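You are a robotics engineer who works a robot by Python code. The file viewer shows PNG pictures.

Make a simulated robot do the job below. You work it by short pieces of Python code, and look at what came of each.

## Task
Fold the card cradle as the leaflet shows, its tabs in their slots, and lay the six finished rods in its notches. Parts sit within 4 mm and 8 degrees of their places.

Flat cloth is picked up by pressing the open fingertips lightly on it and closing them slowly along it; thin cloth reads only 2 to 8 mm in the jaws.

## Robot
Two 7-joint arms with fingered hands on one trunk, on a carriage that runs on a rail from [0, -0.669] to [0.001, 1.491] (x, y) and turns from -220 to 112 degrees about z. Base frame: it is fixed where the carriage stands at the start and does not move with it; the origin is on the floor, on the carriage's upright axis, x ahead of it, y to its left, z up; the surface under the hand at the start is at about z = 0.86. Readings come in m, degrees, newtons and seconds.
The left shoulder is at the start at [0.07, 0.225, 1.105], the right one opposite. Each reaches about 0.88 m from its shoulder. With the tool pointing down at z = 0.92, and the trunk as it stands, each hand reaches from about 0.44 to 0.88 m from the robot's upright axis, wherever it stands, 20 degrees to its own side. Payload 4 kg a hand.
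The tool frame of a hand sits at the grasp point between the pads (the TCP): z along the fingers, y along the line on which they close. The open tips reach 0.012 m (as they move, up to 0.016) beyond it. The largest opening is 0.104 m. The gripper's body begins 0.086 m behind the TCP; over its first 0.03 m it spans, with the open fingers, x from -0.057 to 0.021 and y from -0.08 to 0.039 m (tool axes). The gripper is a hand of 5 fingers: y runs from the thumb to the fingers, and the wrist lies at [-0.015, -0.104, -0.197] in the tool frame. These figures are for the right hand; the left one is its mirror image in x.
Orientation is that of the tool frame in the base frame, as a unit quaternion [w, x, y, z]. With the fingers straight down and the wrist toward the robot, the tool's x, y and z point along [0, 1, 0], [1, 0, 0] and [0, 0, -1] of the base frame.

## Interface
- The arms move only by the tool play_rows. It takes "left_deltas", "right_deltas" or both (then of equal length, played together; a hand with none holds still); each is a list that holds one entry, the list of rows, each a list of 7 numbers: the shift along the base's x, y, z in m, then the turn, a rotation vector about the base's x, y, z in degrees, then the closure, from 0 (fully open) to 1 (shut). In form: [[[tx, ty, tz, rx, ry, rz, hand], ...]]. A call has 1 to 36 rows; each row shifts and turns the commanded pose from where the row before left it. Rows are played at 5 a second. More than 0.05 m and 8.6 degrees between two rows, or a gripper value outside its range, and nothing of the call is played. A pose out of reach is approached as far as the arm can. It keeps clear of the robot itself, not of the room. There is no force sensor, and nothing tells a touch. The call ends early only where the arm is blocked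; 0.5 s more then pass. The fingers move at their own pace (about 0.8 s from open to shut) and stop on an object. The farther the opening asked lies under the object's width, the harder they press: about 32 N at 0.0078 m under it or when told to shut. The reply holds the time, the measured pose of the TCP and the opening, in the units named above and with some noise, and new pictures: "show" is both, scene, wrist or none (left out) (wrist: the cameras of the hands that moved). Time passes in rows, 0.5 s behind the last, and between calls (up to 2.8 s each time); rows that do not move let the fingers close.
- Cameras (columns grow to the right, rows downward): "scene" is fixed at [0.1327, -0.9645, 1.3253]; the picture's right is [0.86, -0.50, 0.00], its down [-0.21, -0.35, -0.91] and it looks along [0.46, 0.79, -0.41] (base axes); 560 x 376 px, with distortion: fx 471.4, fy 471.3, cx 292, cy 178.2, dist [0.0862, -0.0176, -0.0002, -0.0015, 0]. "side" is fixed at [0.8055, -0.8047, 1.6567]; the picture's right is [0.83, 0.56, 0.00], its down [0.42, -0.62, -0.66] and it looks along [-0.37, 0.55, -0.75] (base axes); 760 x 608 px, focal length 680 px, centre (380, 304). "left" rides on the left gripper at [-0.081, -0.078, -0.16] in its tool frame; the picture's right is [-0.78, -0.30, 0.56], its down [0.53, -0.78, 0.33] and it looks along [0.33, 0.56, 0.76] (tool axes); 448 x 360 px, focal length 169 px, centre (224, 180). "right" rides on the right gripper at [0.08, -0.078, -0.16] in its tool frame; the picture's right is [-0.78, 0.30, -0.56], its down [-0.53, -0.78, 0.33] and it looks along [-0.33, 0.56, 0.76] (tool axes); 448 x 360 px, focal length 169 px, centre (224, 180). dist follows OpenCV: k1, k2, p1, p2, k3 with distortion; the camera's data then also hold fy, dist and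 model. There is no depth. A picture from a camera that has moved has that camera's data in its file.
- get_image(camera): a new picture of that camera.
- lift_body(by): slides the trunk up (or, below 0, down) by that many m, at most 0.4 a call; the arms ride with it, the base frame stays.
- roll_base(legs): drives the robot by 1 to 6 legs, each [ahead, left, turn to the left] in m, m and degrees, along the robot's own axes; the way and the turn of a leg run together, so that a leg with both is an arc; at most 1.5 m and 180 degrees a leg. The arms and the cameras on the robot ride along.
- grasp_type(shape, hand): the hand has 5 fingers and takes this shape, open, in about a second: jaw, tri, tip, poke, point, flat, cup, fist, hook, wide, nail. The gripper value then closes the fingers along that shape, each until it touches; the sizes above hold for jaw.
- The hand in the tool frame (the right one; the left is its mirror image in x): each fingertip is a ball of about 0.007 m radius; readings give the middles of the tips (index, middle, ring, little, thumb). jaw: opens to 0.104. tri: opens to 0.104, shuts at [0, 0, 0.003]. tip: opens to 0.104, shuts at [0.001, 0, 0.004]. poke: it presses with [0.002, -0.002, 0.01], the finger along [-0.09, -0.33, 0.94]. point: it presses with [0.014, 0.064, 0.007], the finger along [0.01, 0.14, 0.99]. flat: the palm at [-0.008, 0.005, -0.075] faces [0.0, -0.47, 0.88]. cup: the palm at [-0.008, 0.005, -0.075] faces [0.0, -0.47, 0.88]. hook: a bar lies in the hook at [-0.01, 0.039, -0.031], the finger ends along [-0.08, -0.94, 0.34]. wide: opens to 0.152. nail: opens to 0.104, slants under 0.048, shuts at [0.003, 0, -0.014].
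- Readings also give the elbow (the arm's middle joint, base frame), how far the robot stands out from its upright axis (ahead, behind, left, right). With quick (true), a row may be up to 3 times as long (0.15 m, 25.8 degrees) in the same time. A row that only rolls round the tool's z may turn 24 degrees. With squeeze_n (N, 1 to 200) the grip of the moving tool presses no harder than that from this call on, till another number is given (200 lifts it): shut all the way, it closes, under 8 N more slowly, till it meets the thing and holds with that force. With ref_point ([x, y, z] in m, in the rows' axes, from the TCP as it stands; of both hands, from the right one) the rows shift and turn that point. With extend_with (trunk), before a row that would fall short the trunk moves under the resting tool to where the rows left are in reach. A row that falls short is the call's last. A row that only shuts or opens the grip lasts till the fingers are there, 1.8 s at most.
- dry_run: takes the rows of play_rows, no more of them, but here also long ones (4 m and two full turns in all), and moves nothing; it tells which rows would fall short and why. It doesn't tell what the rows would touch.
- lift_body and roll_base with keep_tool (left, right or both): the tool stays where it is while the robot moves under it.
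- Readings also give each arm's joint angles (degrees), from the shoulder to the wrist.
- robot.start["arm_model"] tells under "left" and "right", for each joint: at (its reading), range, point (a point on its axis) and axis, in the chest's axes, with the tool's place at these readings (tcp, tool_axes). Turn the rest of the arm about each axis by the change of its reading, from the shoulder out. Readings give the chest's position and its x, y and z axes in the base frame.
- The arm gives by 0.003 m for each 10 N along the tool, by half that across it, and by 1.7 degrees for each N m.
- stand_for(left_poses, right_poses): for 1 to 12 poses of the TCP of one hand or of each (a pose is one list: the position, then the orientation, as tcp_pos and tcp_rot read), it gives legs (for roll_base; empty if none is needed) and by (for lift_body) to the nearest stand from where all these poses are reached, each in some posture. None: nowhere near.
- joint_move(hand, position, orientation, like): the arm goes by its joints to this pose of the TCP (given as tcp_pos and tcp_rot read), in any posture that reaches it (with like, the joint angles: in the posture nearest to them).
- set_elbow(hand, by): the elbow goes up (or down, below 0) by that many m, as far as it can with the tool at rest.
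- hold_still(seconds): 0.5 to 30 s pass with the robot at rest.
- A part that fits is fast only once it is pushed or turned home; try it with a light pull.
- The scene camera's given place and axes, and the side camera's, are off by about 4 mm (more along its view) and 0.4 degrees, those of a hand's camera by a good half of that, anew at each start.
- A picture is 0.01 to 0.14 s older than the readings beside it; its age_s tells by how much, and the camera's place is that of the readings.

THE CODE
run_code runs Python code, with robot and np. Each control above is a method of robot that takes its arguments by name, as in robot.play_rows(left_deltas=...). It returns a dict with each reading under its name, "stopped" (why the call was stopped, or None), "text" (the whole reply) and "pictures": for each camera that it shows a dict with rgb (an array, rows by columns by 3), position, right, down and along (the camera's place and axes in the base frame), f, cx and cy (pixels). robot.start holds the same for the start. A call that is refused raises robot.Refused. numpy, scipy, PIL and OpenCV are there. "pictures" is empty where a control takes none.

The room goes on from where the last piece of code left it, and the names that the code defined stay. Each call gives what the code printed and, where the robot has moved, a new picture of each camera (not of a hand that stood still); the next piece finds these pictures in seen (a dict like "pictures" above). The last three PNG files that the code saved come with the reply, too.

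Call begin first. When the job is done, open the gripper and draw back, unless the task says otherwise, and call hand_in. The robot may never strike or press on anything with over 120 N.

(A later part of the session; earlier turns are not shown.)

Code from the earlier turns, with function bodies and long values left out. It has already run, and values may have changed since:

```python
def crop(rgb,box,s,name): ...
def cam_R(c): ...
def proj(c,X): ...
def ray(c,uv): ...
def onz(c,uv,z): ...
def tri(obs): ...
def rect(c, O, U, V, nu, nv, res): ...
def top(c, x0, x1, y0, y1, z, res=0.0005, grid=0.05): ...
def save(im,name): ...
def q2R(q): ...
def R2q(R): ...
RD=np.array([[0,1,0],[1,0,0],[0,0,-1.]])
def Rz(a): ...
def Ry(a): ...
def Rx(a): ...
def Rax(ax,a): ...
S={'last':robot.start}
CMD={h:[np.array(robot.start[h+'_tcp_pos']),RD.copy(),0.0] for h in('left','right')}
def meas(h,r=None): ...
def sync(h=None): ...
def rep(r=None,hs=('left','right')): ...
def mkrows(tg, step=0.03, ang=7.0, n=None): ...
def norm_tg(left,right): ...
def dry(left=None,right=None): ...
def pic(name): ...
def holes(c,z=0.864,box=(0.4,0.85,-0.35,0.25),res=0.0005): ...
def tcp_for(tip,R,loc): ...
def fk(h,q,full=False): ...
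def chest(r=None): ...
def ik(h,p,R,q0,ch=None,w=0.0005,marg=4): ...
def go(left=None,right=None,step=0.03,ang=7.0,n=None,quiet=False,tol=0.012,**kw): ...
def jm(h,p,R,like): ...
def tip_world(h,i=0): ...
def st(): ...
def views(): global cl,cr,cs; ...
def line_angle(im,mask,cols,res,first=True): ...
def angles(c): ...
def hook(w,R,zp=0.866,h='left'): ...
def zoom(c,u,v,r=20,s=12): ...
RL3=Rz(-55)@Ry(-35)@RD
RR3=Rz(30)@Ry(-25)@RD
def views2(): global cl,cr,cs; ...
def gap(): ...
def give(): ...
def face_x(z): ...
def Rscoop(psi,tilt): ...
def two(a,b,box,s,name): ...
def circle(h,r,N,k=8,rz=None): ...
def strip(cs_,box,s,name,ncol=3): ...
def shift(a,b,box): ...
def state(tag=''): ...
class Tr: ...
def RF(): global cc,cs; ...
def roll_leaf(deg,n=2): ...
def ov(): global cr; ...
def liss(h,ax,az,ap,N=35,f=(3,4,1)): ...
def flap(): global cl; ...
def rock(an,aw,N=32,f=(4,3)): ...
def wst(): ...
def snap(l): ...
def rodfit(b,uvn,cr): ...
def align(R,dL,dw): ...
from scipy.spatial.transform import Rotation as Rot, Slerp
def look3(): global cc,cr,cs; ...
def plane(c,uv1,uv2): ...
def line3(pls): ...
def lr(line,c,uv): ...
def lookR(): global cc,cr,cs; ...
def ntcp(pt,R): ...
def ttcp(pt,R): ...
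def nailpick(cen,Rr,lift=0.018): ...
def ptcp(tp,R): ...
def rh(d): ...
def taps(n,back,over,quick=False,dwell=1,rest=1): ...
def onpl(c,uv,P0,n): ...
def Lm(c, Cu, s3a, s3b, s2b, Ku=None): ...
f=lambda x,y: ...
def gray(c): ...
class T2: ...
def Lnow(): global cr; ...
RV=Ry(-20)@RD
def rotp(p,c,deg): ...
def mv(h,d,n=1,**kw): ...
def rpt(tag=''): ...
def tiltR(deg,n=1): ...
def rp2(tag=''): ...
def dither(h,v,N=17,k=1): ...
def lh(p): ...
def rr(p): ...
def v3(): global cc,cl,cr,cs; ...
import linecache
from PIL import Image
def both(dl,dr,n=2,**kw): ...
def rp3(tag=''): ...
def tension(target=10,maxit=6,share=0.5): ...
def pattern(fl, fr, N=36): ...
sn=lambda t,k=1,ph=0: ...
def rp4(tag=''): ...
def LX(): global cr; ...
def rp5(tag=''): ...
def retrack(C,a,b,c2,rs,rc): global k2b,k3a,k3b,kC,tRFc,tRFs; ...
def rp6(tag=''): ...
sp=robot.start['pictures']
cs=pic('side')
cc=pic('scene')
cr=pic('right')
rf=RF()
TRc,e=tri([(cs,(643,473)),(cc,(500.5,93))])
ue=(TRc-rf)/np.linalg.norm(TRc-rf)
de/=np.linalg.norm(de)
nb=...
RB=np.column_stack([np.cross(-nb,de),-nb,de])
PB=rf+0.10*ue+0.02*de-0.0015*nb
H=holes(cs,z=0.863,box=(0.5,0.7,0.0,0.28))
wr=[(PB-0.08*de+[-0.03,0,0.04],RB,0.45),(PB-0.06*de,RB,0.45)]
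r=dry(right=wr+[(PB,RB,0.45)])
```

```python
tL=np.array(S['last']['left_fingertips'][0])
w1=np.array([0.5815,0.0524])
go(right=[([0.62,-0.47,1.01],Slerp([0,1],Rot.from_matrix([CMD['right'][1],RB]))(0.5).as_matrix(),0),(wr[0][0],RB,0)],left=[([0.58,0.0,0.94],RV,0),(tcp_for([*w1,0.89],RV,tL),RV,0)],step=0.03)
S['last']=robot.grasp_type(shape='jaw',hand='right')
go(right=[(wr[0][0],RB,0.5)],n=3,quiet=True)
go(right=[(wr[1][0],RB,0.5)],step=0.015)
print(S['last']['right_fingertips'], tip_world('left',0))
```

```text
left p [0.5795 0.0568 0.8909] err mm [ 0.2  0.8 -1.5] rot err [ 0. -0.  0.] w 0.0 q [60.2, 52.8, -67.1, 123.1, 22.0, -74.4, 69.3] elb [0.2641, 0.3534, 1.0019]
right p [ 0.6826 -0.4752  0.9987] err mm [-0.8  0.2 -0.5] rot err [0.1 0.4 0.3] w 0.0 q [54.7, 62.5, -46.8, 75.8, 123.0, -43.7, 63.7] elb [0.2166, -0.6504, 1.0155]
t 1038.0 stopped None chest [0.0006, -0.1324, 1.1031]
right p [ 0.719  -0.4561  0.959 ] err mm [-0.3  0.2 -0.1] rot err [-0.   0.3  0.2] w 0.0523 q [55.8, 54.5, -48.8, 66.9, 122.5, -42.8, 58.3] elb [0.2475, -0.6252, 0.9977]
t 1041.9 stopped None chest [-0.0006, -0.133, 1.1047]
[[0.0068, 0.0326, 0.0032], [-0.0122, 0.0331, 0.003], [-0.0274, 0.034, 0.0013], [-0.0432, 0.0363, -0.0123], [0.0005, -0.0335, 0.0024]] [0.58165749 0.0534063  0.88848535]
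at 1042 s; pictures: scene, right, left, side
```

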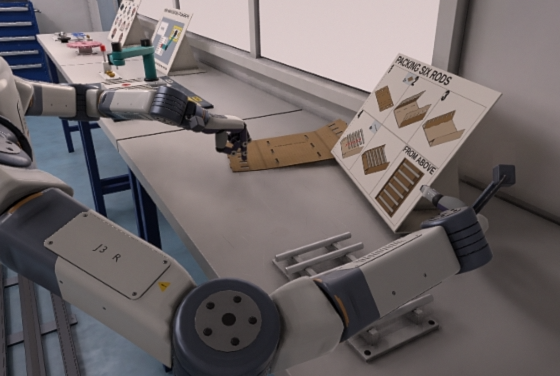

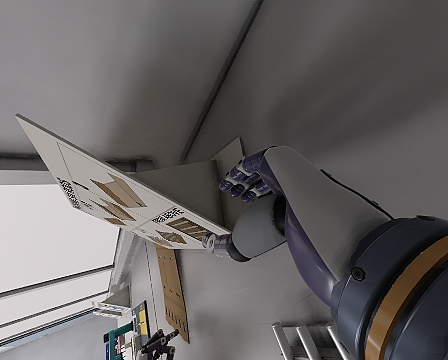

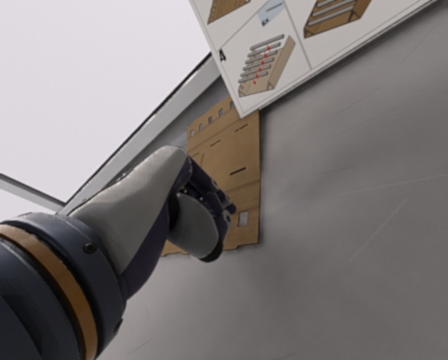

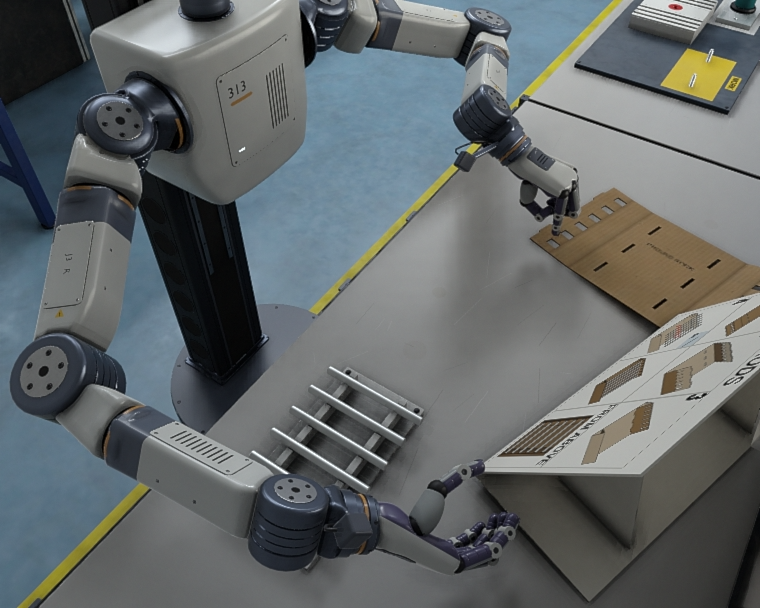

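```python
PB=rf+0.10*ue+0.03*de-0.0015*nb
go(right=(PB,RB,0.5),step=0.012,quiet=True)
go(right=(PB,RB,0.85),n=3,quiet=True)
go(right=(PB,RB,1.0),n=4); print(S['last']['right_fingertips'])
cs=pic('side'); H=holes(cs,z=0.863,box=(0.5,0.7,0.0,0.28)); print(np.round(H,4))
```

```text
right p [ 0.7402 -0.3891  0.9586] err mm [ 0.   0.4 -0.1] rot err [-0.1  0.1  0.2] w 0.0052 q [58.7, 49.3, -53.2, 69.8, 114.4, -36.4, 67.3] elb [0.2748, -0.6026, 0.9919]
t 1047.4 stopped None chest [-0.0005, -0.1322, 1.1036]
[[0.0046, 0.0087, 0.003], [-0.0111, 0.0084, 0.0029], [-0.0271, 0.0081, 0.0004], [-0.0431, 0.0083, -0.0118], [-0.0008, -0.0029, 0.0]]
[[6.8120e-01 1.1220e-01 8.4250e+01 9.6086e+00]
 [6.6120e-01 4.4300e-02 1.0750e+02 8.0489e+00]
 [6.2440e-01 2.1010e-01 1.9475e+02 1.6063e+00]
 [6.1510e-01 1.7690e-01 1.9375e+02 1.5781e+00]
 [6.0460e-01 1.4350e-01 1.8450e+02 1.7119e+00]
 [5.9490e-01 1.0980e-01 1.9275e+02 1.6180e+00]
 [5.7460e-01 4.3500e-02 2.3500e+02 1.5887e+00]]
at 1047 s; pictures: scene, right, side
```

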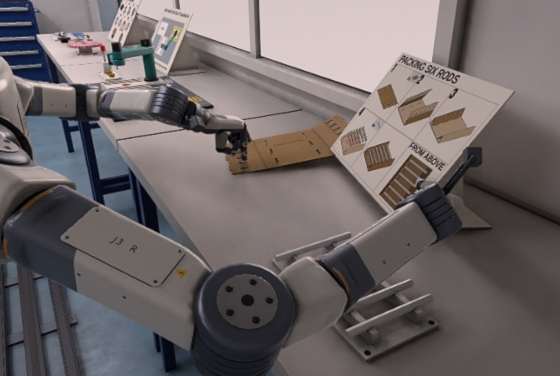

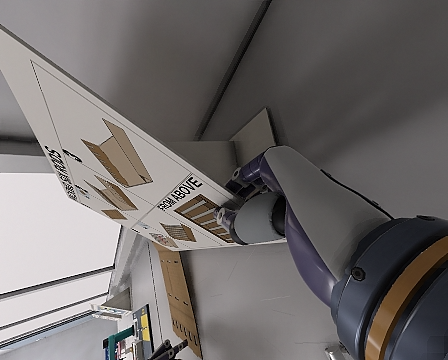

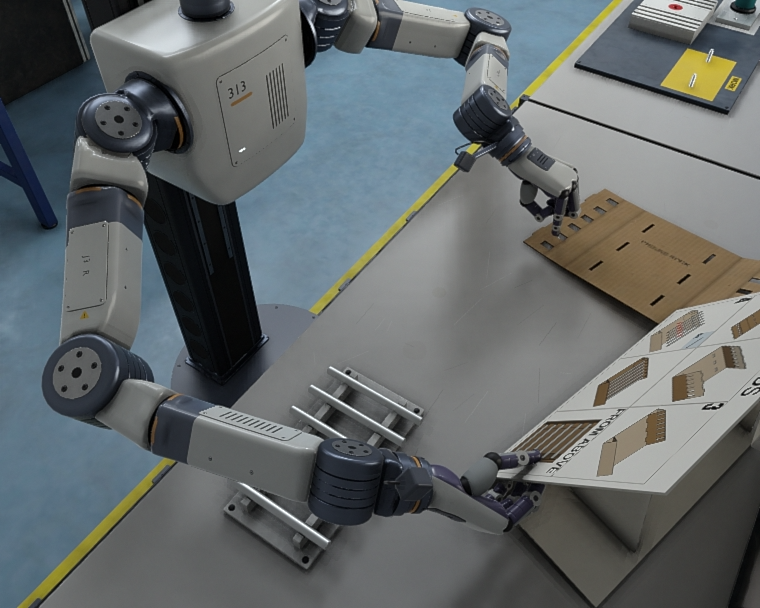

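```python
cs=pic('side'); cl=pic('left'); cc=pic('scene'); cr=pic('right')
for c in (cs,cl):
    H=holes(c,z=0.863,box=(0.5,0.66,-0.02,0.09)); print(np.round(H,4))
save(np.hstack([top(cs,0.5,0.66,-0.02,0.1,0.863,0.00025),top(cl,0.5,0.66,-0.02,0.1,0.863,0.00025)]),'a.png')
crop(cc['rgb'],(210,110,380,190),8,'b.png')
```

```text
[[5.7810e-01 7.9600e-02 4.0350e+02 2.3780e+00]
 [5.7450e-01 4.3500e-02 2.3575e+02 1.5709e+00]]
[[5.7770e-01 4.2200e-02 2.4175e+02 1.5358e+00]]
at 1047 s; pictures: a.png, b.png
```

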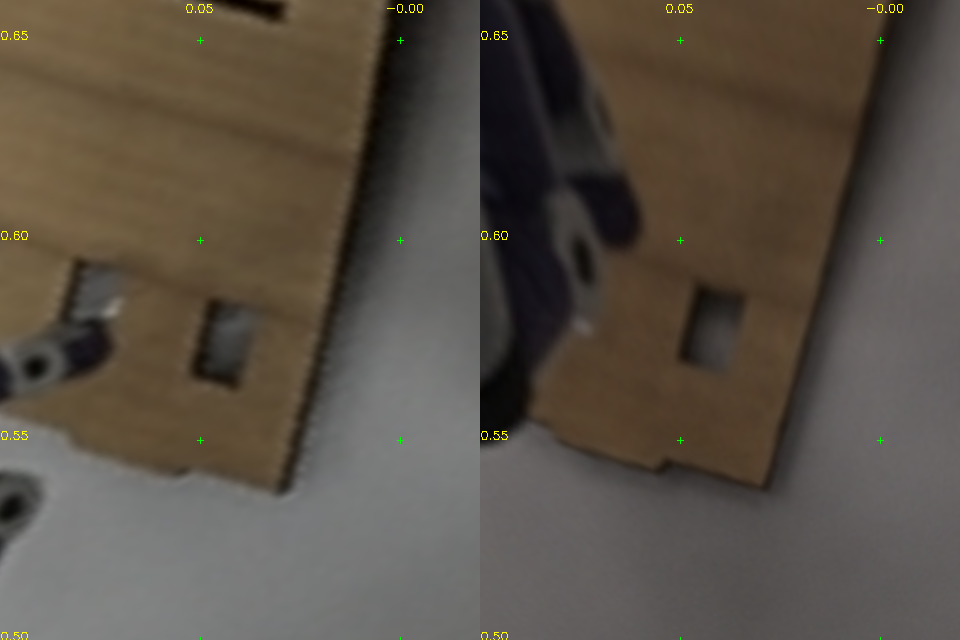

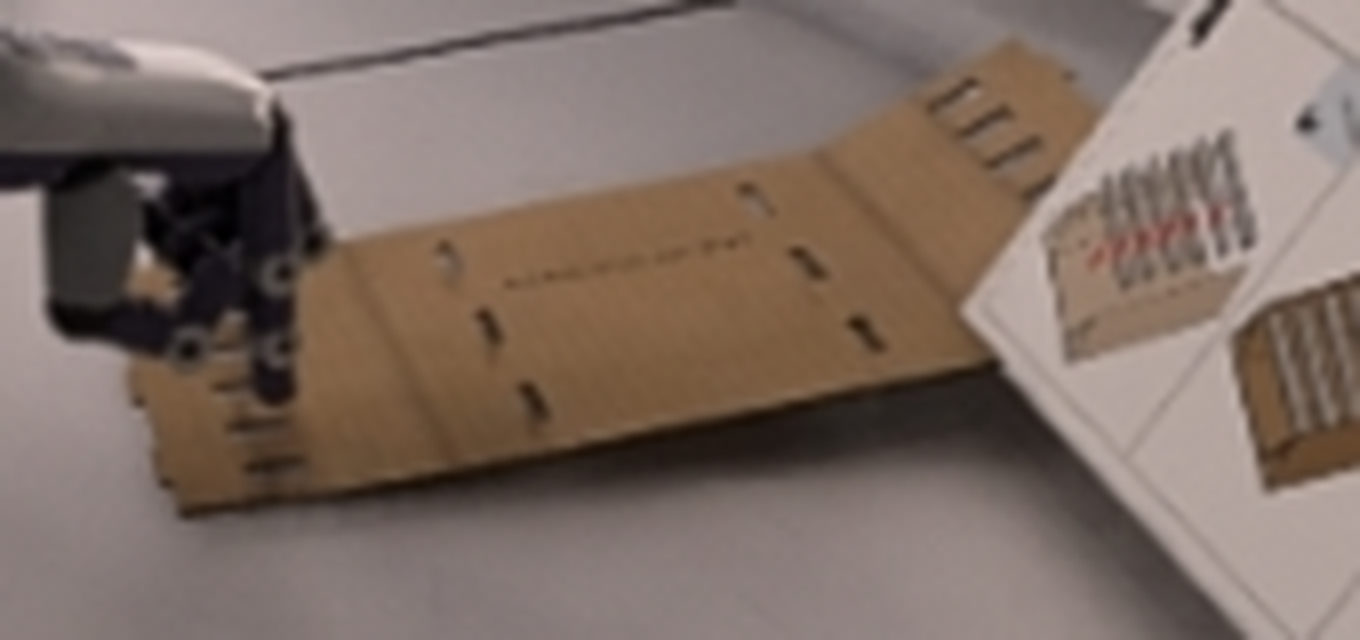

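```python
w1=np.array([0.5765,0.0428])
t=tip_world('left',0)
mv('left',[w1[0]-t[0],w1[1]-t[1],-0.008],n=3); t=tip_world('left',0)
mv('left',[w1[0]-t[0],w1[1]-t[1],0.8650-t[2]],n=5); print(tip_world('left',0),give())
cs=pic('side'); cc=pic('scene')
save(np.hstack([zoom(cs,640,310,35,9),zoom(cs,540,240,35,9)]),'a.png')
crop(cs['rgb'],(490,180,760,520),4,'b.png')
```

```text
[0.5745461  0.0421937  0.86821801] (np.float64(-3.2), array([-0.8, -2.1,  1.9]), array([-0.3,  1.1, -2. ]))
at 1050 s; pictures: scene, left, side, a.png, b.png
```

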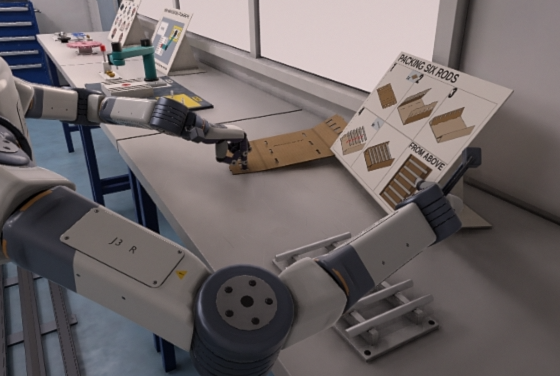

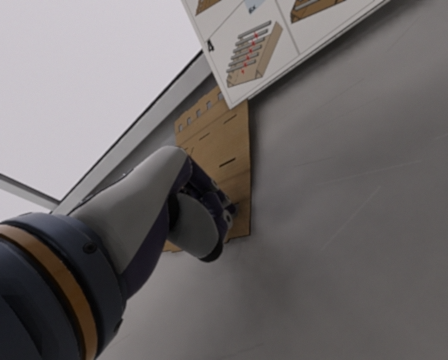

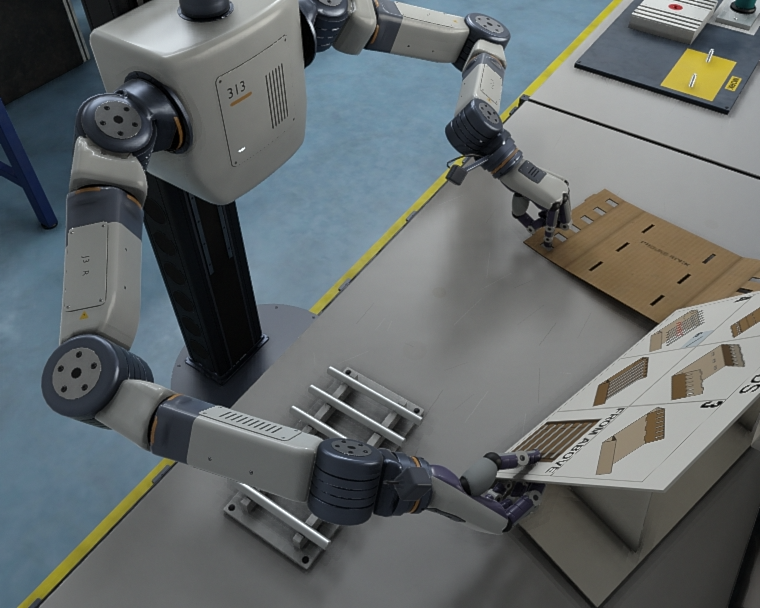

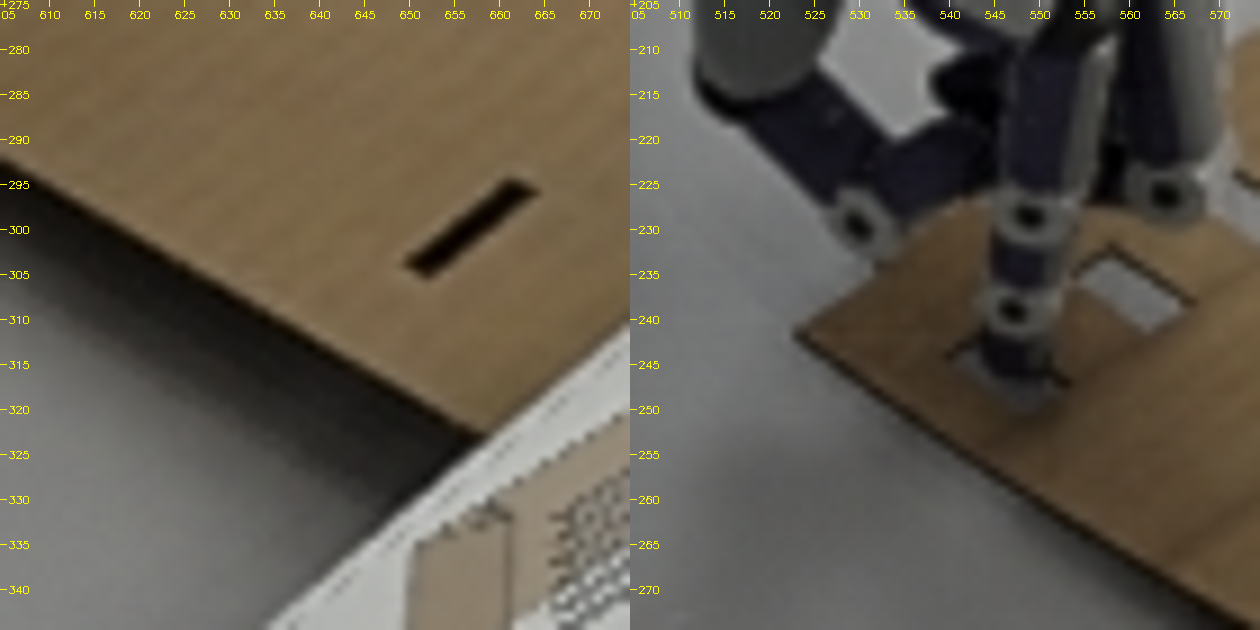

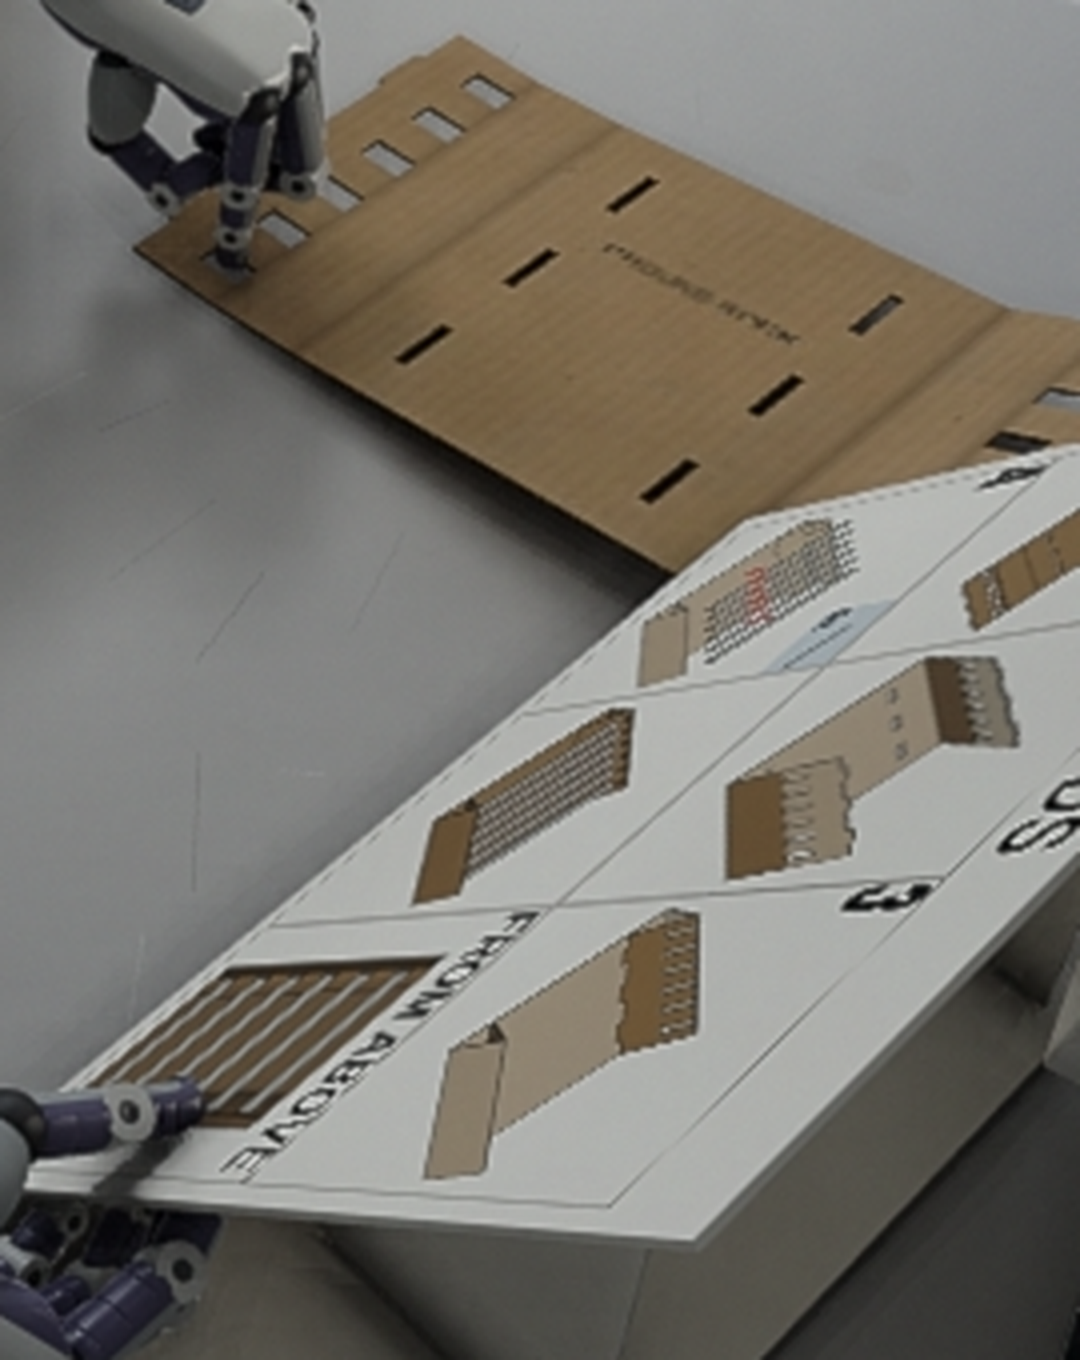

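```python
TT={'NR':T2(cs,(523.5,241.5),6),'ns':T2(cs,(596,266),8),'fs':T2(cs,(656.7,299.7),8),'C':T2(cs,(676,310),6),'TR':T2(cs,(663,490),8),'p':T2(cs,(600,423),8)}
def trk():
    global cs
    cs=pic('side'); return {k:np.round(t(cs),1).tolist() for k,t in TT.items()}
def errs(): return [np.round((meas(h)[0]-CMD[h][0])*1000,1) for h in('left','right')]
dB=np.array([-0.355,0.935,0])
print(errs(),trk())
for k in range(8):
    both(0.002*dB+[0,0,-0.0006],-0.0015*dB,n=2); e=errs()
    print(k,e,'sum %.1f'%((e[1]-e[0])@dB),np.round(tip_world('left',0),4),S['last']['right_gripper_width'],trk())
    if (e[1]-e[0])@dB>17: break
```

```text
[array([-0.8, -2.1,  1.9]), array([-0.3,  1.1, -2. ])] {'NR': [523.5, 241.5], 'ns': [596.0, 266.0], 'fs': [656.7, 299.7], 'C': [676.0, 310.0], 'TR': [663.0, 490.0], 'p': [600.0, 423.0]}
0 [array([ 0.5, -2.4,  2.7]), array([-1. ,  2.3, -1.8])] sum 4.9 [0.5751 0.0438 0.8684] 0.0048 {'NR': [523.5, 241.5], 'ns': [595.8, 266.0], 'fs': [656.7, 299.4], 'C': [675.8, 310.0], 'TR': [662.8, 490.0], 'p': [599.8, 423.0]}
1 [array([-0. , -1.5,  3.2]), array([-1.3,  3.4, -2.3])] sum 5.0 [0.5739 0.0465 0.8683] 0.0048 {'NR': [523.5, 241.5], 'ns': [596.0, 265.8], 'fs': [656.7, 299.7], 'C': [676.0, 310.0], 'TR': [663.0, 491.0], 'p': [600.0, 423.2]}
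2 [array([ 0.8, -3.1,  3.7]), array([-0.9,  3.3, -1.1])] sum 6.6 [0.574  0.0468 0.8682] 0.0048 {'NR': [523.5, 241.5], 'ns': [596.2, 265.8], 'fs': [656.7, 300.0], 'C': [676.0, 310.2], 'TR': [664.2, 492.5], 'p': [600.2, 424.0]}
3 [array([ 0. , -2.8,  5.2]), array([-1.6,  3.8, -1.6])] sum 6.7 [0.5726 0.049  0.8691] 0.0048 {'NR': [523.2, 241.8], 'ns': [596.0, 266.0], 'fs': [656.2, 300.4], 'C': [675.2, 311.0], 'TR': [663.0, 494.0], 'p': [599.2, 424.8]}
4 [array([ 0.9, -1.7,  5.7]), array([-1.4,  4.3, -0.7])] sum 6.4 [0.5728 0.0519 0.869 ] 0.0047 {'NR': [523.2, 242.0], 'ns': [596.0, 266.0], 'fs': [656.4, 300.4], 'C': [675.5, 311.0], 'TR': [663.8, 494.5], 'p': [600.0, 425.0]}
5 [array([-0.4, -1.5,  5.8]), array([-2.1,  4.2, -2.3])] sum 5.9 [0.5679 0.0531 0.8685] 0.0047 {'NR': [522.5, 242.8], 'ns': [595.2, 266.8], 'fs': [655.7, 301.2], 'C': [675.0, 311.8], 'TR': [663.5, 496.5], 'p': [599.5, 426.2]}
6 [array([-0.8, -2.3,  7.9]), array([-2.4,  5.3, -2.2])] sum 7.7 [0.5683 0.0549 0.8689] 0.0043 {'NR': [522.5, 242.8], 'ns': [595.2, 266.8], 'fs': [656.0, 301.2], 'C': [675.0, 311.8], 'TR': [663.5, 496.8], 'p': [599.2, 426.5]}
7 [array([-0.2, -3.4,  7.8]), array([-1.2,  5.6, -1.4])] sum 8.8 [0.5701 0.0562 0.8692] 0.0037 {'NR': [522.8, 243.2], 'ns': [595.8, 267.2], 'fs': [656.2, 301.7], 'C': [675.8, 312.2], 'TR': [664.2, 498.0], 'p': [599.5, 427.5]}
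at 1057 s; pictures: scene, right, left, side
```

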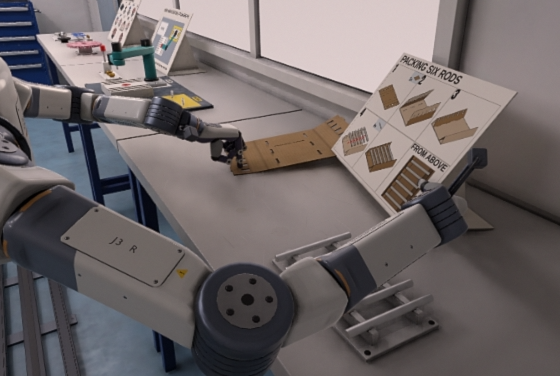

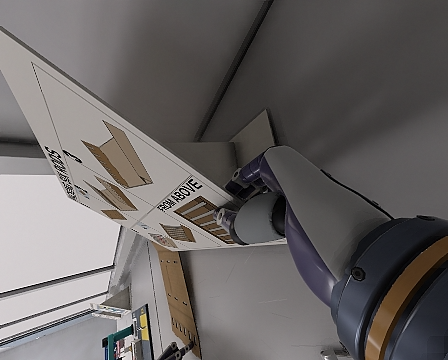

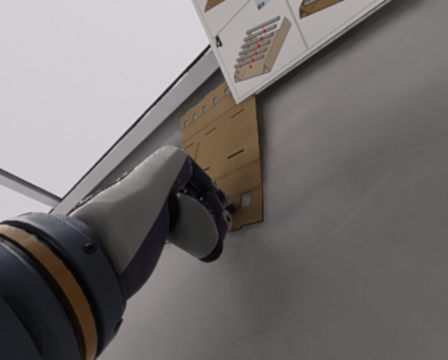

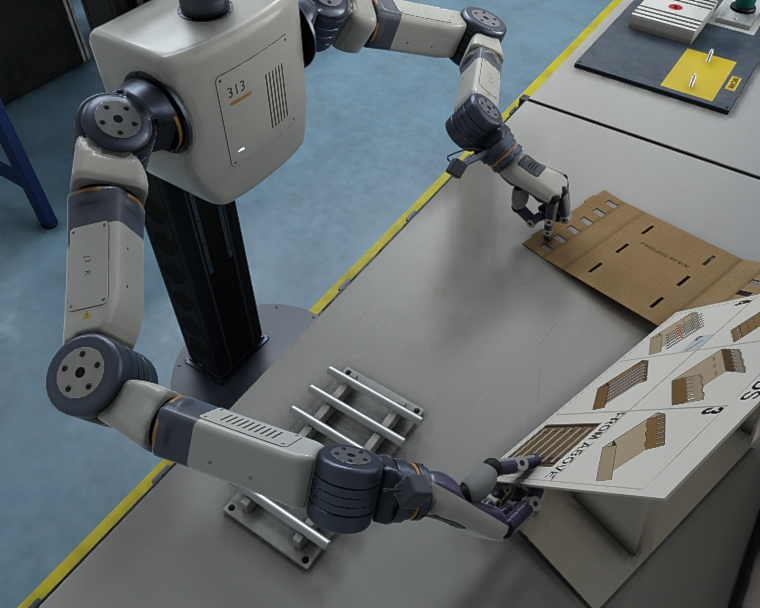

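```python
both([0,0,0.012],0.008*dB,n=3); both([0,0,0.025],[0,0,0],n=3); print(errs())
out=[]
for k in range(50,100):
    s=''.join(linecache.getlines('code%d'%k))
    ls=[l.strip() for l in s.split('\n') if any(w in l for w in('go(','mv(','dither(','grasp_type','roll_base','for k'))]
    out.append('%d: '%k+' ; '.join(ls)[:330])
print('\n'.join(out)[:9000])
```

```text
in,RR5,tipR),RR5,0),(tcp_for(tip,RR5,tipR),RR5,0)],step=0.008)
60: go(left=(p+0.002*dcre,R,1),n=2,quiet=True)
61: go(**{h:pts},quiet=True)
62: p,R,g=CMD['left']; go(left=(p-[0,0.008,0],R,1),step=0.003,quiet=True); print(give()) ; print([k for k in globals().keys() if not k.startswith('_')])
63: p,R,g=CMD['left']; go(left=(p+[0,0.007,0],R,1),step=0.003,quiet=True); print(give()) ; go(left=(pl+[0.003,0,0.02],Ry(-7)@Rl,1),right=(pr+[0.006,0,0.018],Rr,0),n=8)
64: go(left=(pl+[0,-0.003,0],Rl,1),right=(pr,Rr,0),n=8,quiet=True) ; p,R,g=CMD['left']; go(left=(p-[0,0.005,0],R,1),step=0.003,quiet=True); print(give()) ; p,R,g=CMD['left']; go(left=(p+[0,0,0.001],R,0.76),n=5,quiet=True) ; go(right=[(pr+[0,0.008,0],Rr,0),(pr+[-0.03,0.008,0.03],Rr,0)],step=0.01,quiet=True) ; p,R,g=CMD['left']; go(le
65: go(right=[(tcp_for(tip+[-0.005,0,0.03],RR6,tipR),RR6,0),(tcp_for(tip,RR6,tipR),RR6,0)],step=0.01,quiet=True) ; p,R,g=CMD['right']; go(right=(p-[0,0,0.003],R,0),n=2,quiet=True)
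66: for k in range(1,6): print([shift(g[0],g[k],b) for b in[(90,55,135,95),(110,155,160,190),(290,30,380,130)]])
67: p,R,g=CMD['right']; go(right=(p-[0,0,0.002],R,0),n=2,quiet=True,tol=0.025)
68: p,R,g=CMD['right']; go(right=([p[0],p[1],0.902],R,0),step=0.004,quiet=True,tol=0.025) ; p,R,g=CMD['right']; go(right=(p-[0,0,0.0012],R,0),n=1,quiet=True,tol=0.025)
69: p,R,g=CMD['right']; go(right=([p[0]-0.005,p[1],0.93],R,0),step=0.008,quiet=True,tol=0.025) ; go(right=(tcp_for([0.765,-0.02,0.945],RR5,tipR),RR5,0),quiet=True)
70: go(left=([pin[0],pin[1]-0.002,0.8895],RS,0.76),step=0.01,quiet=True) ; go(left=(pin,RS,0.97),n=6,quiet=True,squeeze_n=200) ; go(left=(None,None,1.0)); S['last']=robot.hold_still(seconds=0.5); rep(hs=['left']) ; go(right=[(tcp_for(tip-0.025*nin,RR5,tipR),RR5,0),(tcp_for(tip,RR5,tipR),RR5,0)],step=0.008)
71: p,R,g=CMD['right']; go(right=(p+0.007*u-0.001*nin,R,0),step=0.004,quiet=True) ; go(left=(p+0.0025*dcre,R,1),n=2,quiet=True); state(i) ; go(left=(pl-[0,0,0.001],Rl,1),right=(pr-[0,0,0.0015],Rr,0),n=3,quiet=True); state('down')
72: go(left=(pl+[0,-0.008,0.006],Rl,1),right=(pr+[0,0,0.0075],Rr,0),n=4,quiet=True); state('rel') ; go(right=(pr+[0.004,0.016,0.004],Rr,0),n=4,quiet=True); state('side') ; go(right=(pr+[0.001,0,-0.003],Rr,0),n=2,quiet=True); state(i); print('   tip',np.round(tip_world('right'),4)) ; strip([ims[k] for k in np.linspace(0,len(ims)-1,6)
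73: go(right=(pr+[-0.008,0,0.018],Rr,0),n=4,quiet=True) ; pl,Rl,_=CMD['left']; go(left=(pl+[0,0,0.003],Rl,1),n=2,quiet=True); state('off')
74: go(right=(tcp_for(tip,RR5,tipR),RR5,0),step=0.004,quiet=True); state('edge') ; go(left=(p+0.002*dcre,R,1),n=2,quiet=True); state(i) ; go(left=(pl+[0.0007,0,0.003],Ry(-1)@Rl,1),right=(pr+[0.0013,0,0.0042],Rr,0),n=2,quiet=True); state('up'); print('    RF',RF())
75: go(left=([pl[0]-0.003,pl[1]-0.005,0.888],RS,1),right=(pr+[-0.003,0.008,0],Rr,0),n=5,quiet=True) ; p,R,g=CMD['left']; go(left=(p+[0,0,0.002],R,0.76),n=5,quiet=True) ; go(right=[(pr+[-0.04,0,0.04],Rr,0)],step=0.015,quiet=True) ; p,R,g=CMD['left']; go(left=[(p+[-0.003,0.04,0],R,0.76)],step=0.01) ; go(right=(tcp_for([0.80,-0.24,1.04
76: go(right=(tcp_for(tipc-0.012*dq,RR7,tipR),RR7,0),step=0.02) ; p,R,g=CMD['right']; go(right=(p+0.003*dq,R,0),n=2,quiet=True)
77: go(right=(tcp_for(t2,R,tipR),R,0),n=n,quiet=True)
78: p,R,g=CMD['right']; go(right=[(p+[-0.02,0,0.025],R,0),(tcp_for([0.74,-0.05,0.99],RR5,tipR),RR5,0)],step=0.02)
79: go(left=[([*(pin+0.045*dcre)[:2],0.8895],RS2,0.76),([pin[0],pin[1]-0.002,0.8895],RS2,0.76)],step=0.01,quiet=True) ; go(left=(pin,RS2,0.97),n=6,quiet=True,squeeze_n=200) ; go(left=(None,None,1.0)); ; go(left=(pin+[0.02,0.035,0.004],RS,1),step=0.006); print(RF()) ; p,R,g=CMD['left']; go(left=(p+[0.0,-0.001,0.015],Rx(1.4)@Ry(-3)@R,
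80: p,R,g=CMD['left']; go(left=(p+[0.0,-0.002,0.012],Rx(1.1)@Ry(-3)@R,1),n=4,quiet=True); print(np.round(meas('left')[0],4),S['last']['left_gripper_width'],RF()); ims.append(pic('left')); sc.append(cc); sd.append(cs)
81: p,R,g=CMD['left']; go(left=(p+[0.0,0.002,-0.015],Rx(-1.4)@Ry(8)@R,1),n=6,quiet=True) ; go(right=(tcp_for([0.755,-0.015,1.01],RR5,tipR),RR5,0),step=0.02,quiet=True)
82: go(right=[(tcp_for(tip-0.025*nb,RR8,tipR),RR8,0),(tcp_for(tip,RR8,tipR),RR8,0)],step=0.008) ; p,R,g=CMD['right']; go(right=(p-0.005*dcre,R,0),n=2,quiet=True); state('edge') ; go(left=(p+0.002*dcre,R,1),n=2,quiet=True); state(i)
83: go(**{h:pts},quiet=True,tol=0.02)
84: p,R,g=CMD['left']; go(left=(p+0.002*dcre,R,1),n=2,quiet=True); state(); print(ov()) ; p,R,g=CMD['right']; go(right=(p+Rr_@np.array([0,0,-0.002]),R,0),n=2,quiet=True,tol=0.02); state('down'); print('    ',ov(),S['last']['right_fingertips'][0])
85: p,R,g=CMD['left']; go(left=(p-0.009*dcre,R,1),n=3,quiet=True) ; p,R,g=CMD['right']; go(right=[(p+0.008*dcre+[0,0,0.004],R,0),(p+0.008*dcre-0.04*nb+[0,0,0.02],R,0),(tcp_for([0.70,-0.12,1.06],RR5,tipR),RR5,0)],step=0.015,quiet=True) ; go(left=([0.725,p[1]+0.008,0.889],RS,1),step=0.007); print(RF()) ; p,R,g=CMD['left']; go(left=(p+
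86: p,R,g=CMD['left']; go(left=([0.68,0.22,1.02],R,0),quiet=True) ; S['last']=robot.grasp_type(shape='poke',hand='left') ; go(left=[(tcp_for([0.566,-0.03,0.92],RLp,tipL),RLp,0),(tcp_for([0.566,-0.03,0.877],RLp,tipL),RLp,0)],step=0.02) ; go(right=(tcp_for(tipc-0.025*nb,RR9,tipR),RR9,0),step=0.03)
87: p,R,g=CMD['left']; go(left=(p-[0,0,0.016],R,0),step=0.003,quiet=True,tol=0.02); st() ; go(right=(tcp_for(tipc-0.008*dq,RR9,tipR),RR9,0),step=0.008,quiet=True); sc=[pic('scene')] ; p,R,g=CMD['right']; go(right=(p+0.003*dq,R,0),n=2,quiet=True,tol=0.025)
88: p,R,g=CMD['left']; go(left=(p-[0,0,0.003],R,0),step=0.002,quiet=True,tol=0.025); st() ; p,R,g=CMD['right']; go(right=(p+0.002*dq,R,0),n=2,quiet=True,tol=0.025)
89: p,R,g=CMD['right']; go(right=(p+[-0.025,0,0.03],R,0),step=0.006,quiet=True,tol=0.025) ; p,R,g=CMD['left']; go(left=[(p+[0,0,0.03],R,0),([0.60,0.15,1.0],R,0),([0.68,0.22,1.02],R,0)],step=0.025,quiet=True,tol=0.025) ; S['last']=robot.grasp_type(shape='tip',hand='left') ; go(left=(None,None,0.76),right=(tcp_for([0.73,-0.03,0.97],RR
90: go(left=[([*(pin+0.05*dcre)[:2],0.92],RS,0.76),([*(pin+0.047*dcre)[:2],0.8895],RS,0.76),([pin[0],pin[1]-0.002,0.8895],RS,0.76)],step=0.012,quiet=True) ; go(left=(pin,RS,0.97),n=6,quiet=True,squeeze_n=200) ; go(left=(None,None,1.0),quiet=True) ; go(right=[(tcp_for(tip-0.025*nin,RR5,tipR),RR5,0),(tcp_for(tip,RR5,tipR),RR5,0)],step
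91: 
92: p,R,g=CMD['left']; go(left=(p-0.011*dcre,R,1),n=4,quiet=True); state('slack') ; p,R,g=CMD['right']; go(right=[(p+0.008*dcre,R,0),(p+0.008*dcre-0.035*nin+[0,0,0.01],R,0)],step=0.012,quiet=True) ; p,R,g=CMD['left']; go(left=(p+[0,0,0.003],R,0.76),n=5,quiet=True) ; p,R,g=CMD['left']; go(left=[(p+[-0.003,0.04,0],R,0.76)],step=0.012,
93: go(right=[(tcp_for(tipc-0.03*dq,RR10,tipR),RR10,0),(tcp_for(tipc-0.007*dq,RR10,tipR),RR10,0)],step=0.012,quiet=True) ; p,R,g=CMD['right']; go(right=(p+0.0025*dq,R,0),n=2,quiet=True,tol=0.025) ; strip([ims[k] for k in np.linspace(0,len(ims)-1,6).astype(int)],(190,180,370,360),2.9,'a.png')
94: p,R,g=CMD['right']; go(right=[(p+[-0.03,0,0.03],R,0),(tcp_for([0.60,-0.15,0.96],RR6,tipR),RR6,0)],step=0.025,quiet=True)
95: go(right=(tcp_for([*xy,0.882],RR11,tipR),RR11,0),step=0.02,quiet=True) ; go(right=(tcp_for([*xy,z],RR11,tipR),RR11,0),n=2,quiet=True) ; go(right=(tcp_for([*xy,0.884],RR11,tipR),RR11,0),n=3,quiet=True); print('up',flap()); ims.append(cl)
96: go(right=[(tcp_for([0.62,-0.04,0.95],RR11,tipR),RR11,0),(tcp_for([0.755,-0.01,0.96],RR5,tipR),RR5,0)],step=0.025,quiet=True) ; p,R,g=CMD['left']; go(left=(p+[0.0,0.02,0.03],R,g),quiet=True)
97: go(left=(tcp+0.04*dcre,RW,0.76),step=0.02) ; go(left=(tcp,RW,0.76),step=0.008)
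98: go(left=(tcp-0.002*dcre,RW,0.97),n=5,quiet=True,squeeze_n=200); go(left=(None,None,1.0),quiet=True) ; go(right=[(tcp_for(tip-0.025*nin,RR5,tipR),RR5,0),(tcp_for(tip,RR5,tipR),RR5,0)],step=0.01,quiet=True) ; p,R,g=CMD['right']; go(right=(p-0.005*dcre,R,0),n=2,quiet=True); state('edge') ; go(left=(p+0.002*dcre,R,1),n=2,quiet=True)
99: go(left=pts,quiet=
at 1060 s; pictures: scene, right, left, side
```

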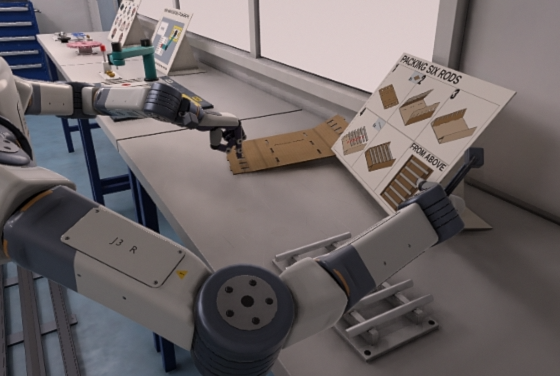

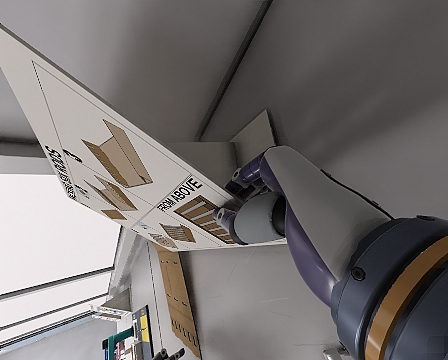

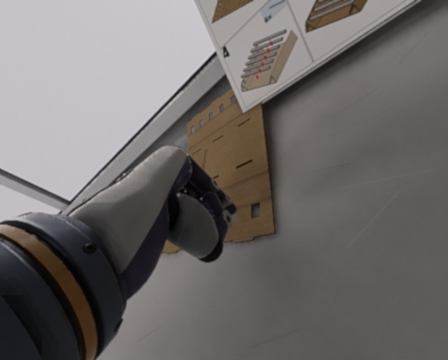

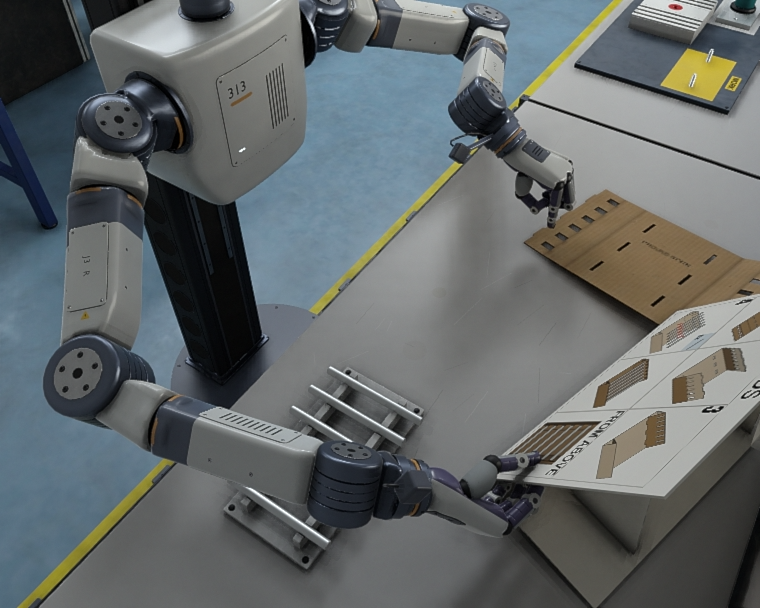

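```python
out=[]
for k in list(range(50,60))+list(range(100,134)):
    s=''.join(linecache.getlines('code%d'%k))
    ls=[l.strip() for l in s.split('\n') if any(w in l for w in('go(','mv(','dither(','grasp_type','roll_base','for k','for i'))]
    out.append('%d: '%k+' ; '.join(ls)[:170])
print('\n'.join(out)[:7000])
```

```text
50: go(left=wl,right=wr,step=0.025) ; for k in range(12): ; go(right=(CMD['right'][0]+[0.006,0,0.0005],RR4,0),step=0.003,quiet=True); e=(meas('right')[0]-CMD['right'][0])*100
51: 
52: 
53: go(right=(p+[-0.04,0,0.03],R,0))
54: 
55: go(left=([0.70,0.20,1.03],R,0)) ; S['last']=robot.grasp_type(shape='tip',hand='left') ; go(left=(None,None,0.76)); S['last']=robot.hold_still(seconds=0.6); rep(); print(S
56: go(left=[([0.755,0.175,0.92],RS,0.76),([0.758,0.165,0.891],RS,0.76)],step=0.02)
57: go(left=([0.768,0.120,0.8905],RS,0.76),step=0.01) ; go(left=([0.769,0.120,0.912],RS,0.76),step=0.004)
58: go(left=([0.769,0.120,0.898],RS,0.76),step=0.004,quiet=True) ; go(left=([0.766,0.1225,0.889],RS,0.97),n=6,quiet=True,squeeze_n=200) ; go(left=(None,None,1.0)); S['last']=
59: go(right=[(tcp_for(tip-0.025*nin,RR5,tipR),RR5,0),(tcp_for(tip,RR5,tipR),RR5,0)],step=0.008)
100: 
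101: for i in range(9): ; p,R,g=CMD['right']; go(right=(p+0.002*dcre,R,0),n=1,quiet=True); print(i,give(),wst(),S['last']['time_s']) ; for i in range(3):
102: p,R,g=CMD['right']; go(right=(p+0.004*dcre-0.02*nin,R,0),n=3,quiet=True) ; go(left=(None,None,0.8),n=3,quiet=True); snap('open') ; go(left=(p0,RW,0.8),n=1,quiet=True); go
103: go(left=(p0,RW,1),n=2,quiet=True) ; p,R,g=CMD['right']; go(right=[(p+[-0.05,0,0.05],R,0),([0.62,-0.25,1.02],RR6,0)],step=0.03,quiet=True) ; S['last']=robot.grasp_type(sha
104: for i in range(6): ; for i in rn: ; for i in rf:
105: r=go(right=(np.array([0.507,-0.381,0.915]),RG,0.75),step=0.02) ; for i in range(5): print(np.round(tip_world('right',i),4))
106: r=go(right=(np.array([0.507,-0.382,0.8885]),RG,0.75),step=0.01) ; r=go(right=(np.array([0.507,-0.382,0.8885]),RG,1.0),n=1) ; for i in range(5): print(np.round(tip_world('
107: 
108: r=go(right=(np.array([0.507,-0.382,0.905]),RG,1.0),step=0.006) ; r=go(right=(np.array([0.52,-0.36,0.96]),RG,1.0),step=0.015) ; for i in range(5): print(np.round(tip_world
109: print([k for k in S['last'].keys()])
110: for i in range(5): print(np.round(tip_world('left',i),4))
111: r=go(right=[(pA,Rm,1.0),(pB,RK,1.0)],step=0.02,ang=5)
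112: r=go(right=[(np.array([0.74,0.095,0.98]),RK,1.0),(pT+np.array([0,0,0.012]),RK,1.0),(pT,RK,1.0)],step=0.015,ang=5) ; for i in range(5): print(np.round(tip_world('right',i)
113: r=robot.roll_base(legs=[[0,0.09,0]],keep_tool='both')
114: r=go(right=[(pT,RK,1.0)],step=0.006,ang=5) ; for i in range(5): print(np.round(tip_world('right',i),4))
115: 
116: r=go(right=[(pT,RK,1.0)],step=0.006,ang=3) ; for i in range(5): print(np.round(tip_world('right',i),4))
117: 
118: r=go(right=[(pT+0.010*ax,RK,1.0)],step=0.004,quiet=True); print('RF',RF(),give()) ; r=go(right=[(pT+d*ax,RK,1.0)],step=0.003,quiet=True); print(d,'RF',RF(),give()) ; stri
119: r=go(right=[(pT+np.array([0,0,0.006]),RK,1.0),(pT+np.array([-0.025,0,0.03]),RK,1.0)],step=0.008)
120: 
121: r=go(right=[(pT2+np.array([-0.008,0,0.008]),RK2,1.0),(pT2,RK2,1.0)],step=0.008,ang=3)
122: r=go(right=[(pT2+off+d*ax,RK2,1.0)],step=0.004,quiet=True); print(d,'RF',RF(),give()) ; strip([i[0] for i in ims],(215,135,295,290),3,'c.png',5) ; strip([i[1] for i in im
123: r=go(right=[(pT2+off+0.004*ax,RK2,1.0)],step=0.016,quiet=True); print('t',r['time_s'],'RF',RF(),give()) ; r=go(right=[(pT2+np.array([-0.03,0,0.035]),RK2,1.0),(np.array([0
124: r=go(right=path[:2],step=0.02,ang=5) ; r=go(right=path[2:],step=0.012,ang=5)
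125: r=go(right=[(pR,RP,1.0)],step=0.006) ; r=go(right=[(pR,RP,0.96)],n=1,squeeze_n=3)
126: for i in range(5): print(np.round(tip_world('right',i),4))
127: r=go(right=[(pR+np.array([-0.002,0.003,0]),RP,0.85)],n=2,quiet=True) ; r=go(right=[(pR+np.array([-0.004,0.005,0.002]),RP,0.68)],n=2) ; r=go(right=[(pR+np.array([-0.012,0.
128: 
129: r=go(right=[(p_,RG,1.0)],n=1,quiet=True); print(S['last']['right_fingertips']) ; r=go(right=[(p_,RG,0.0)],n=1,quiet=True); print(S['last']['right_fingertips'],S['last']['
130: r=robot.grasp_type(shape='nail',hand='right'); S['last']=r; CMD['right'][2]=0.0 ; r=go(right=[(p_,RG,g)],n=1,quiet=True,squeeze_n=5); print(g,r['right_gripper_width'],r['
131: r=go(right=[(cen+np.array([-0.05,-0.06,0.09]),Rr,0.81),(ntcp(cen+np.array([0,0,0.035]),Rr),Rr,0.81)],step=0.025) ; for i in (0,4): print(np.round(tip_world('right',i),4))
132: r=go(right=[(ntcp(pt,Rr),Rr,0.81)],step=0.008) ; r=go(right=[(ntcp(pt,Rr),Rr,0.81)],step=0.004) ; for i in (0,4): print(np.round(tip_world('right',i),4)) ; r=go(right=[(n
133: r=go(right=[(ntcp(pt,Rr),Rr,1.0)],step=0.004,quiet=True); print(r['right_gripper_width']) ; r=go(right=[(ntcp(pt2,Rr),Rr,1.0)],step=0.008,quiet=True); print(r['right_grip
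at 1060 s; pictures: none, as the robot has not moved
```

```python
def nearwins(c,box=(0.42,0.68,-0.12,0.28),z=0.8635):
    H=holes(c,z=z,box=box); W=np.array([h for h in H if h[3]<1.9 and 190<h[2]<320]); return W[np.argsort(W[:,1])][:,:2]
cs=pic('side'); cc=pic('scene'); cl=pic('left')
print(np.round(nearwins(cs),4)); W=nearwins(cl); print(np.round(W,4))
w1=W[0]
t=tip_world('left',0); mv('left',[w1[0]-t[0],w1[1]-t[1],-0.015],n=3); t=tip_world('left',0)
mv('left',[w1[0]-t[0],w1[1]-t[1],0.8660-t[2]],n=5); print(tip_world('left',0),errs())
cs=pic('side'); save(zoom(cs,545,245,30,12),'a.png')
```

```text
[[0.5761 0.0421]
 [0.5861 0.0757]]
[[0.582 0.041]]
[0.58269912 0.04177952 0.8686938 ] [array([-0.7, -0.8,  0.4]), array([ 0.3,  0.8, -0.7])]
at 1063 s; pictures: scene, left, side, a.png
```

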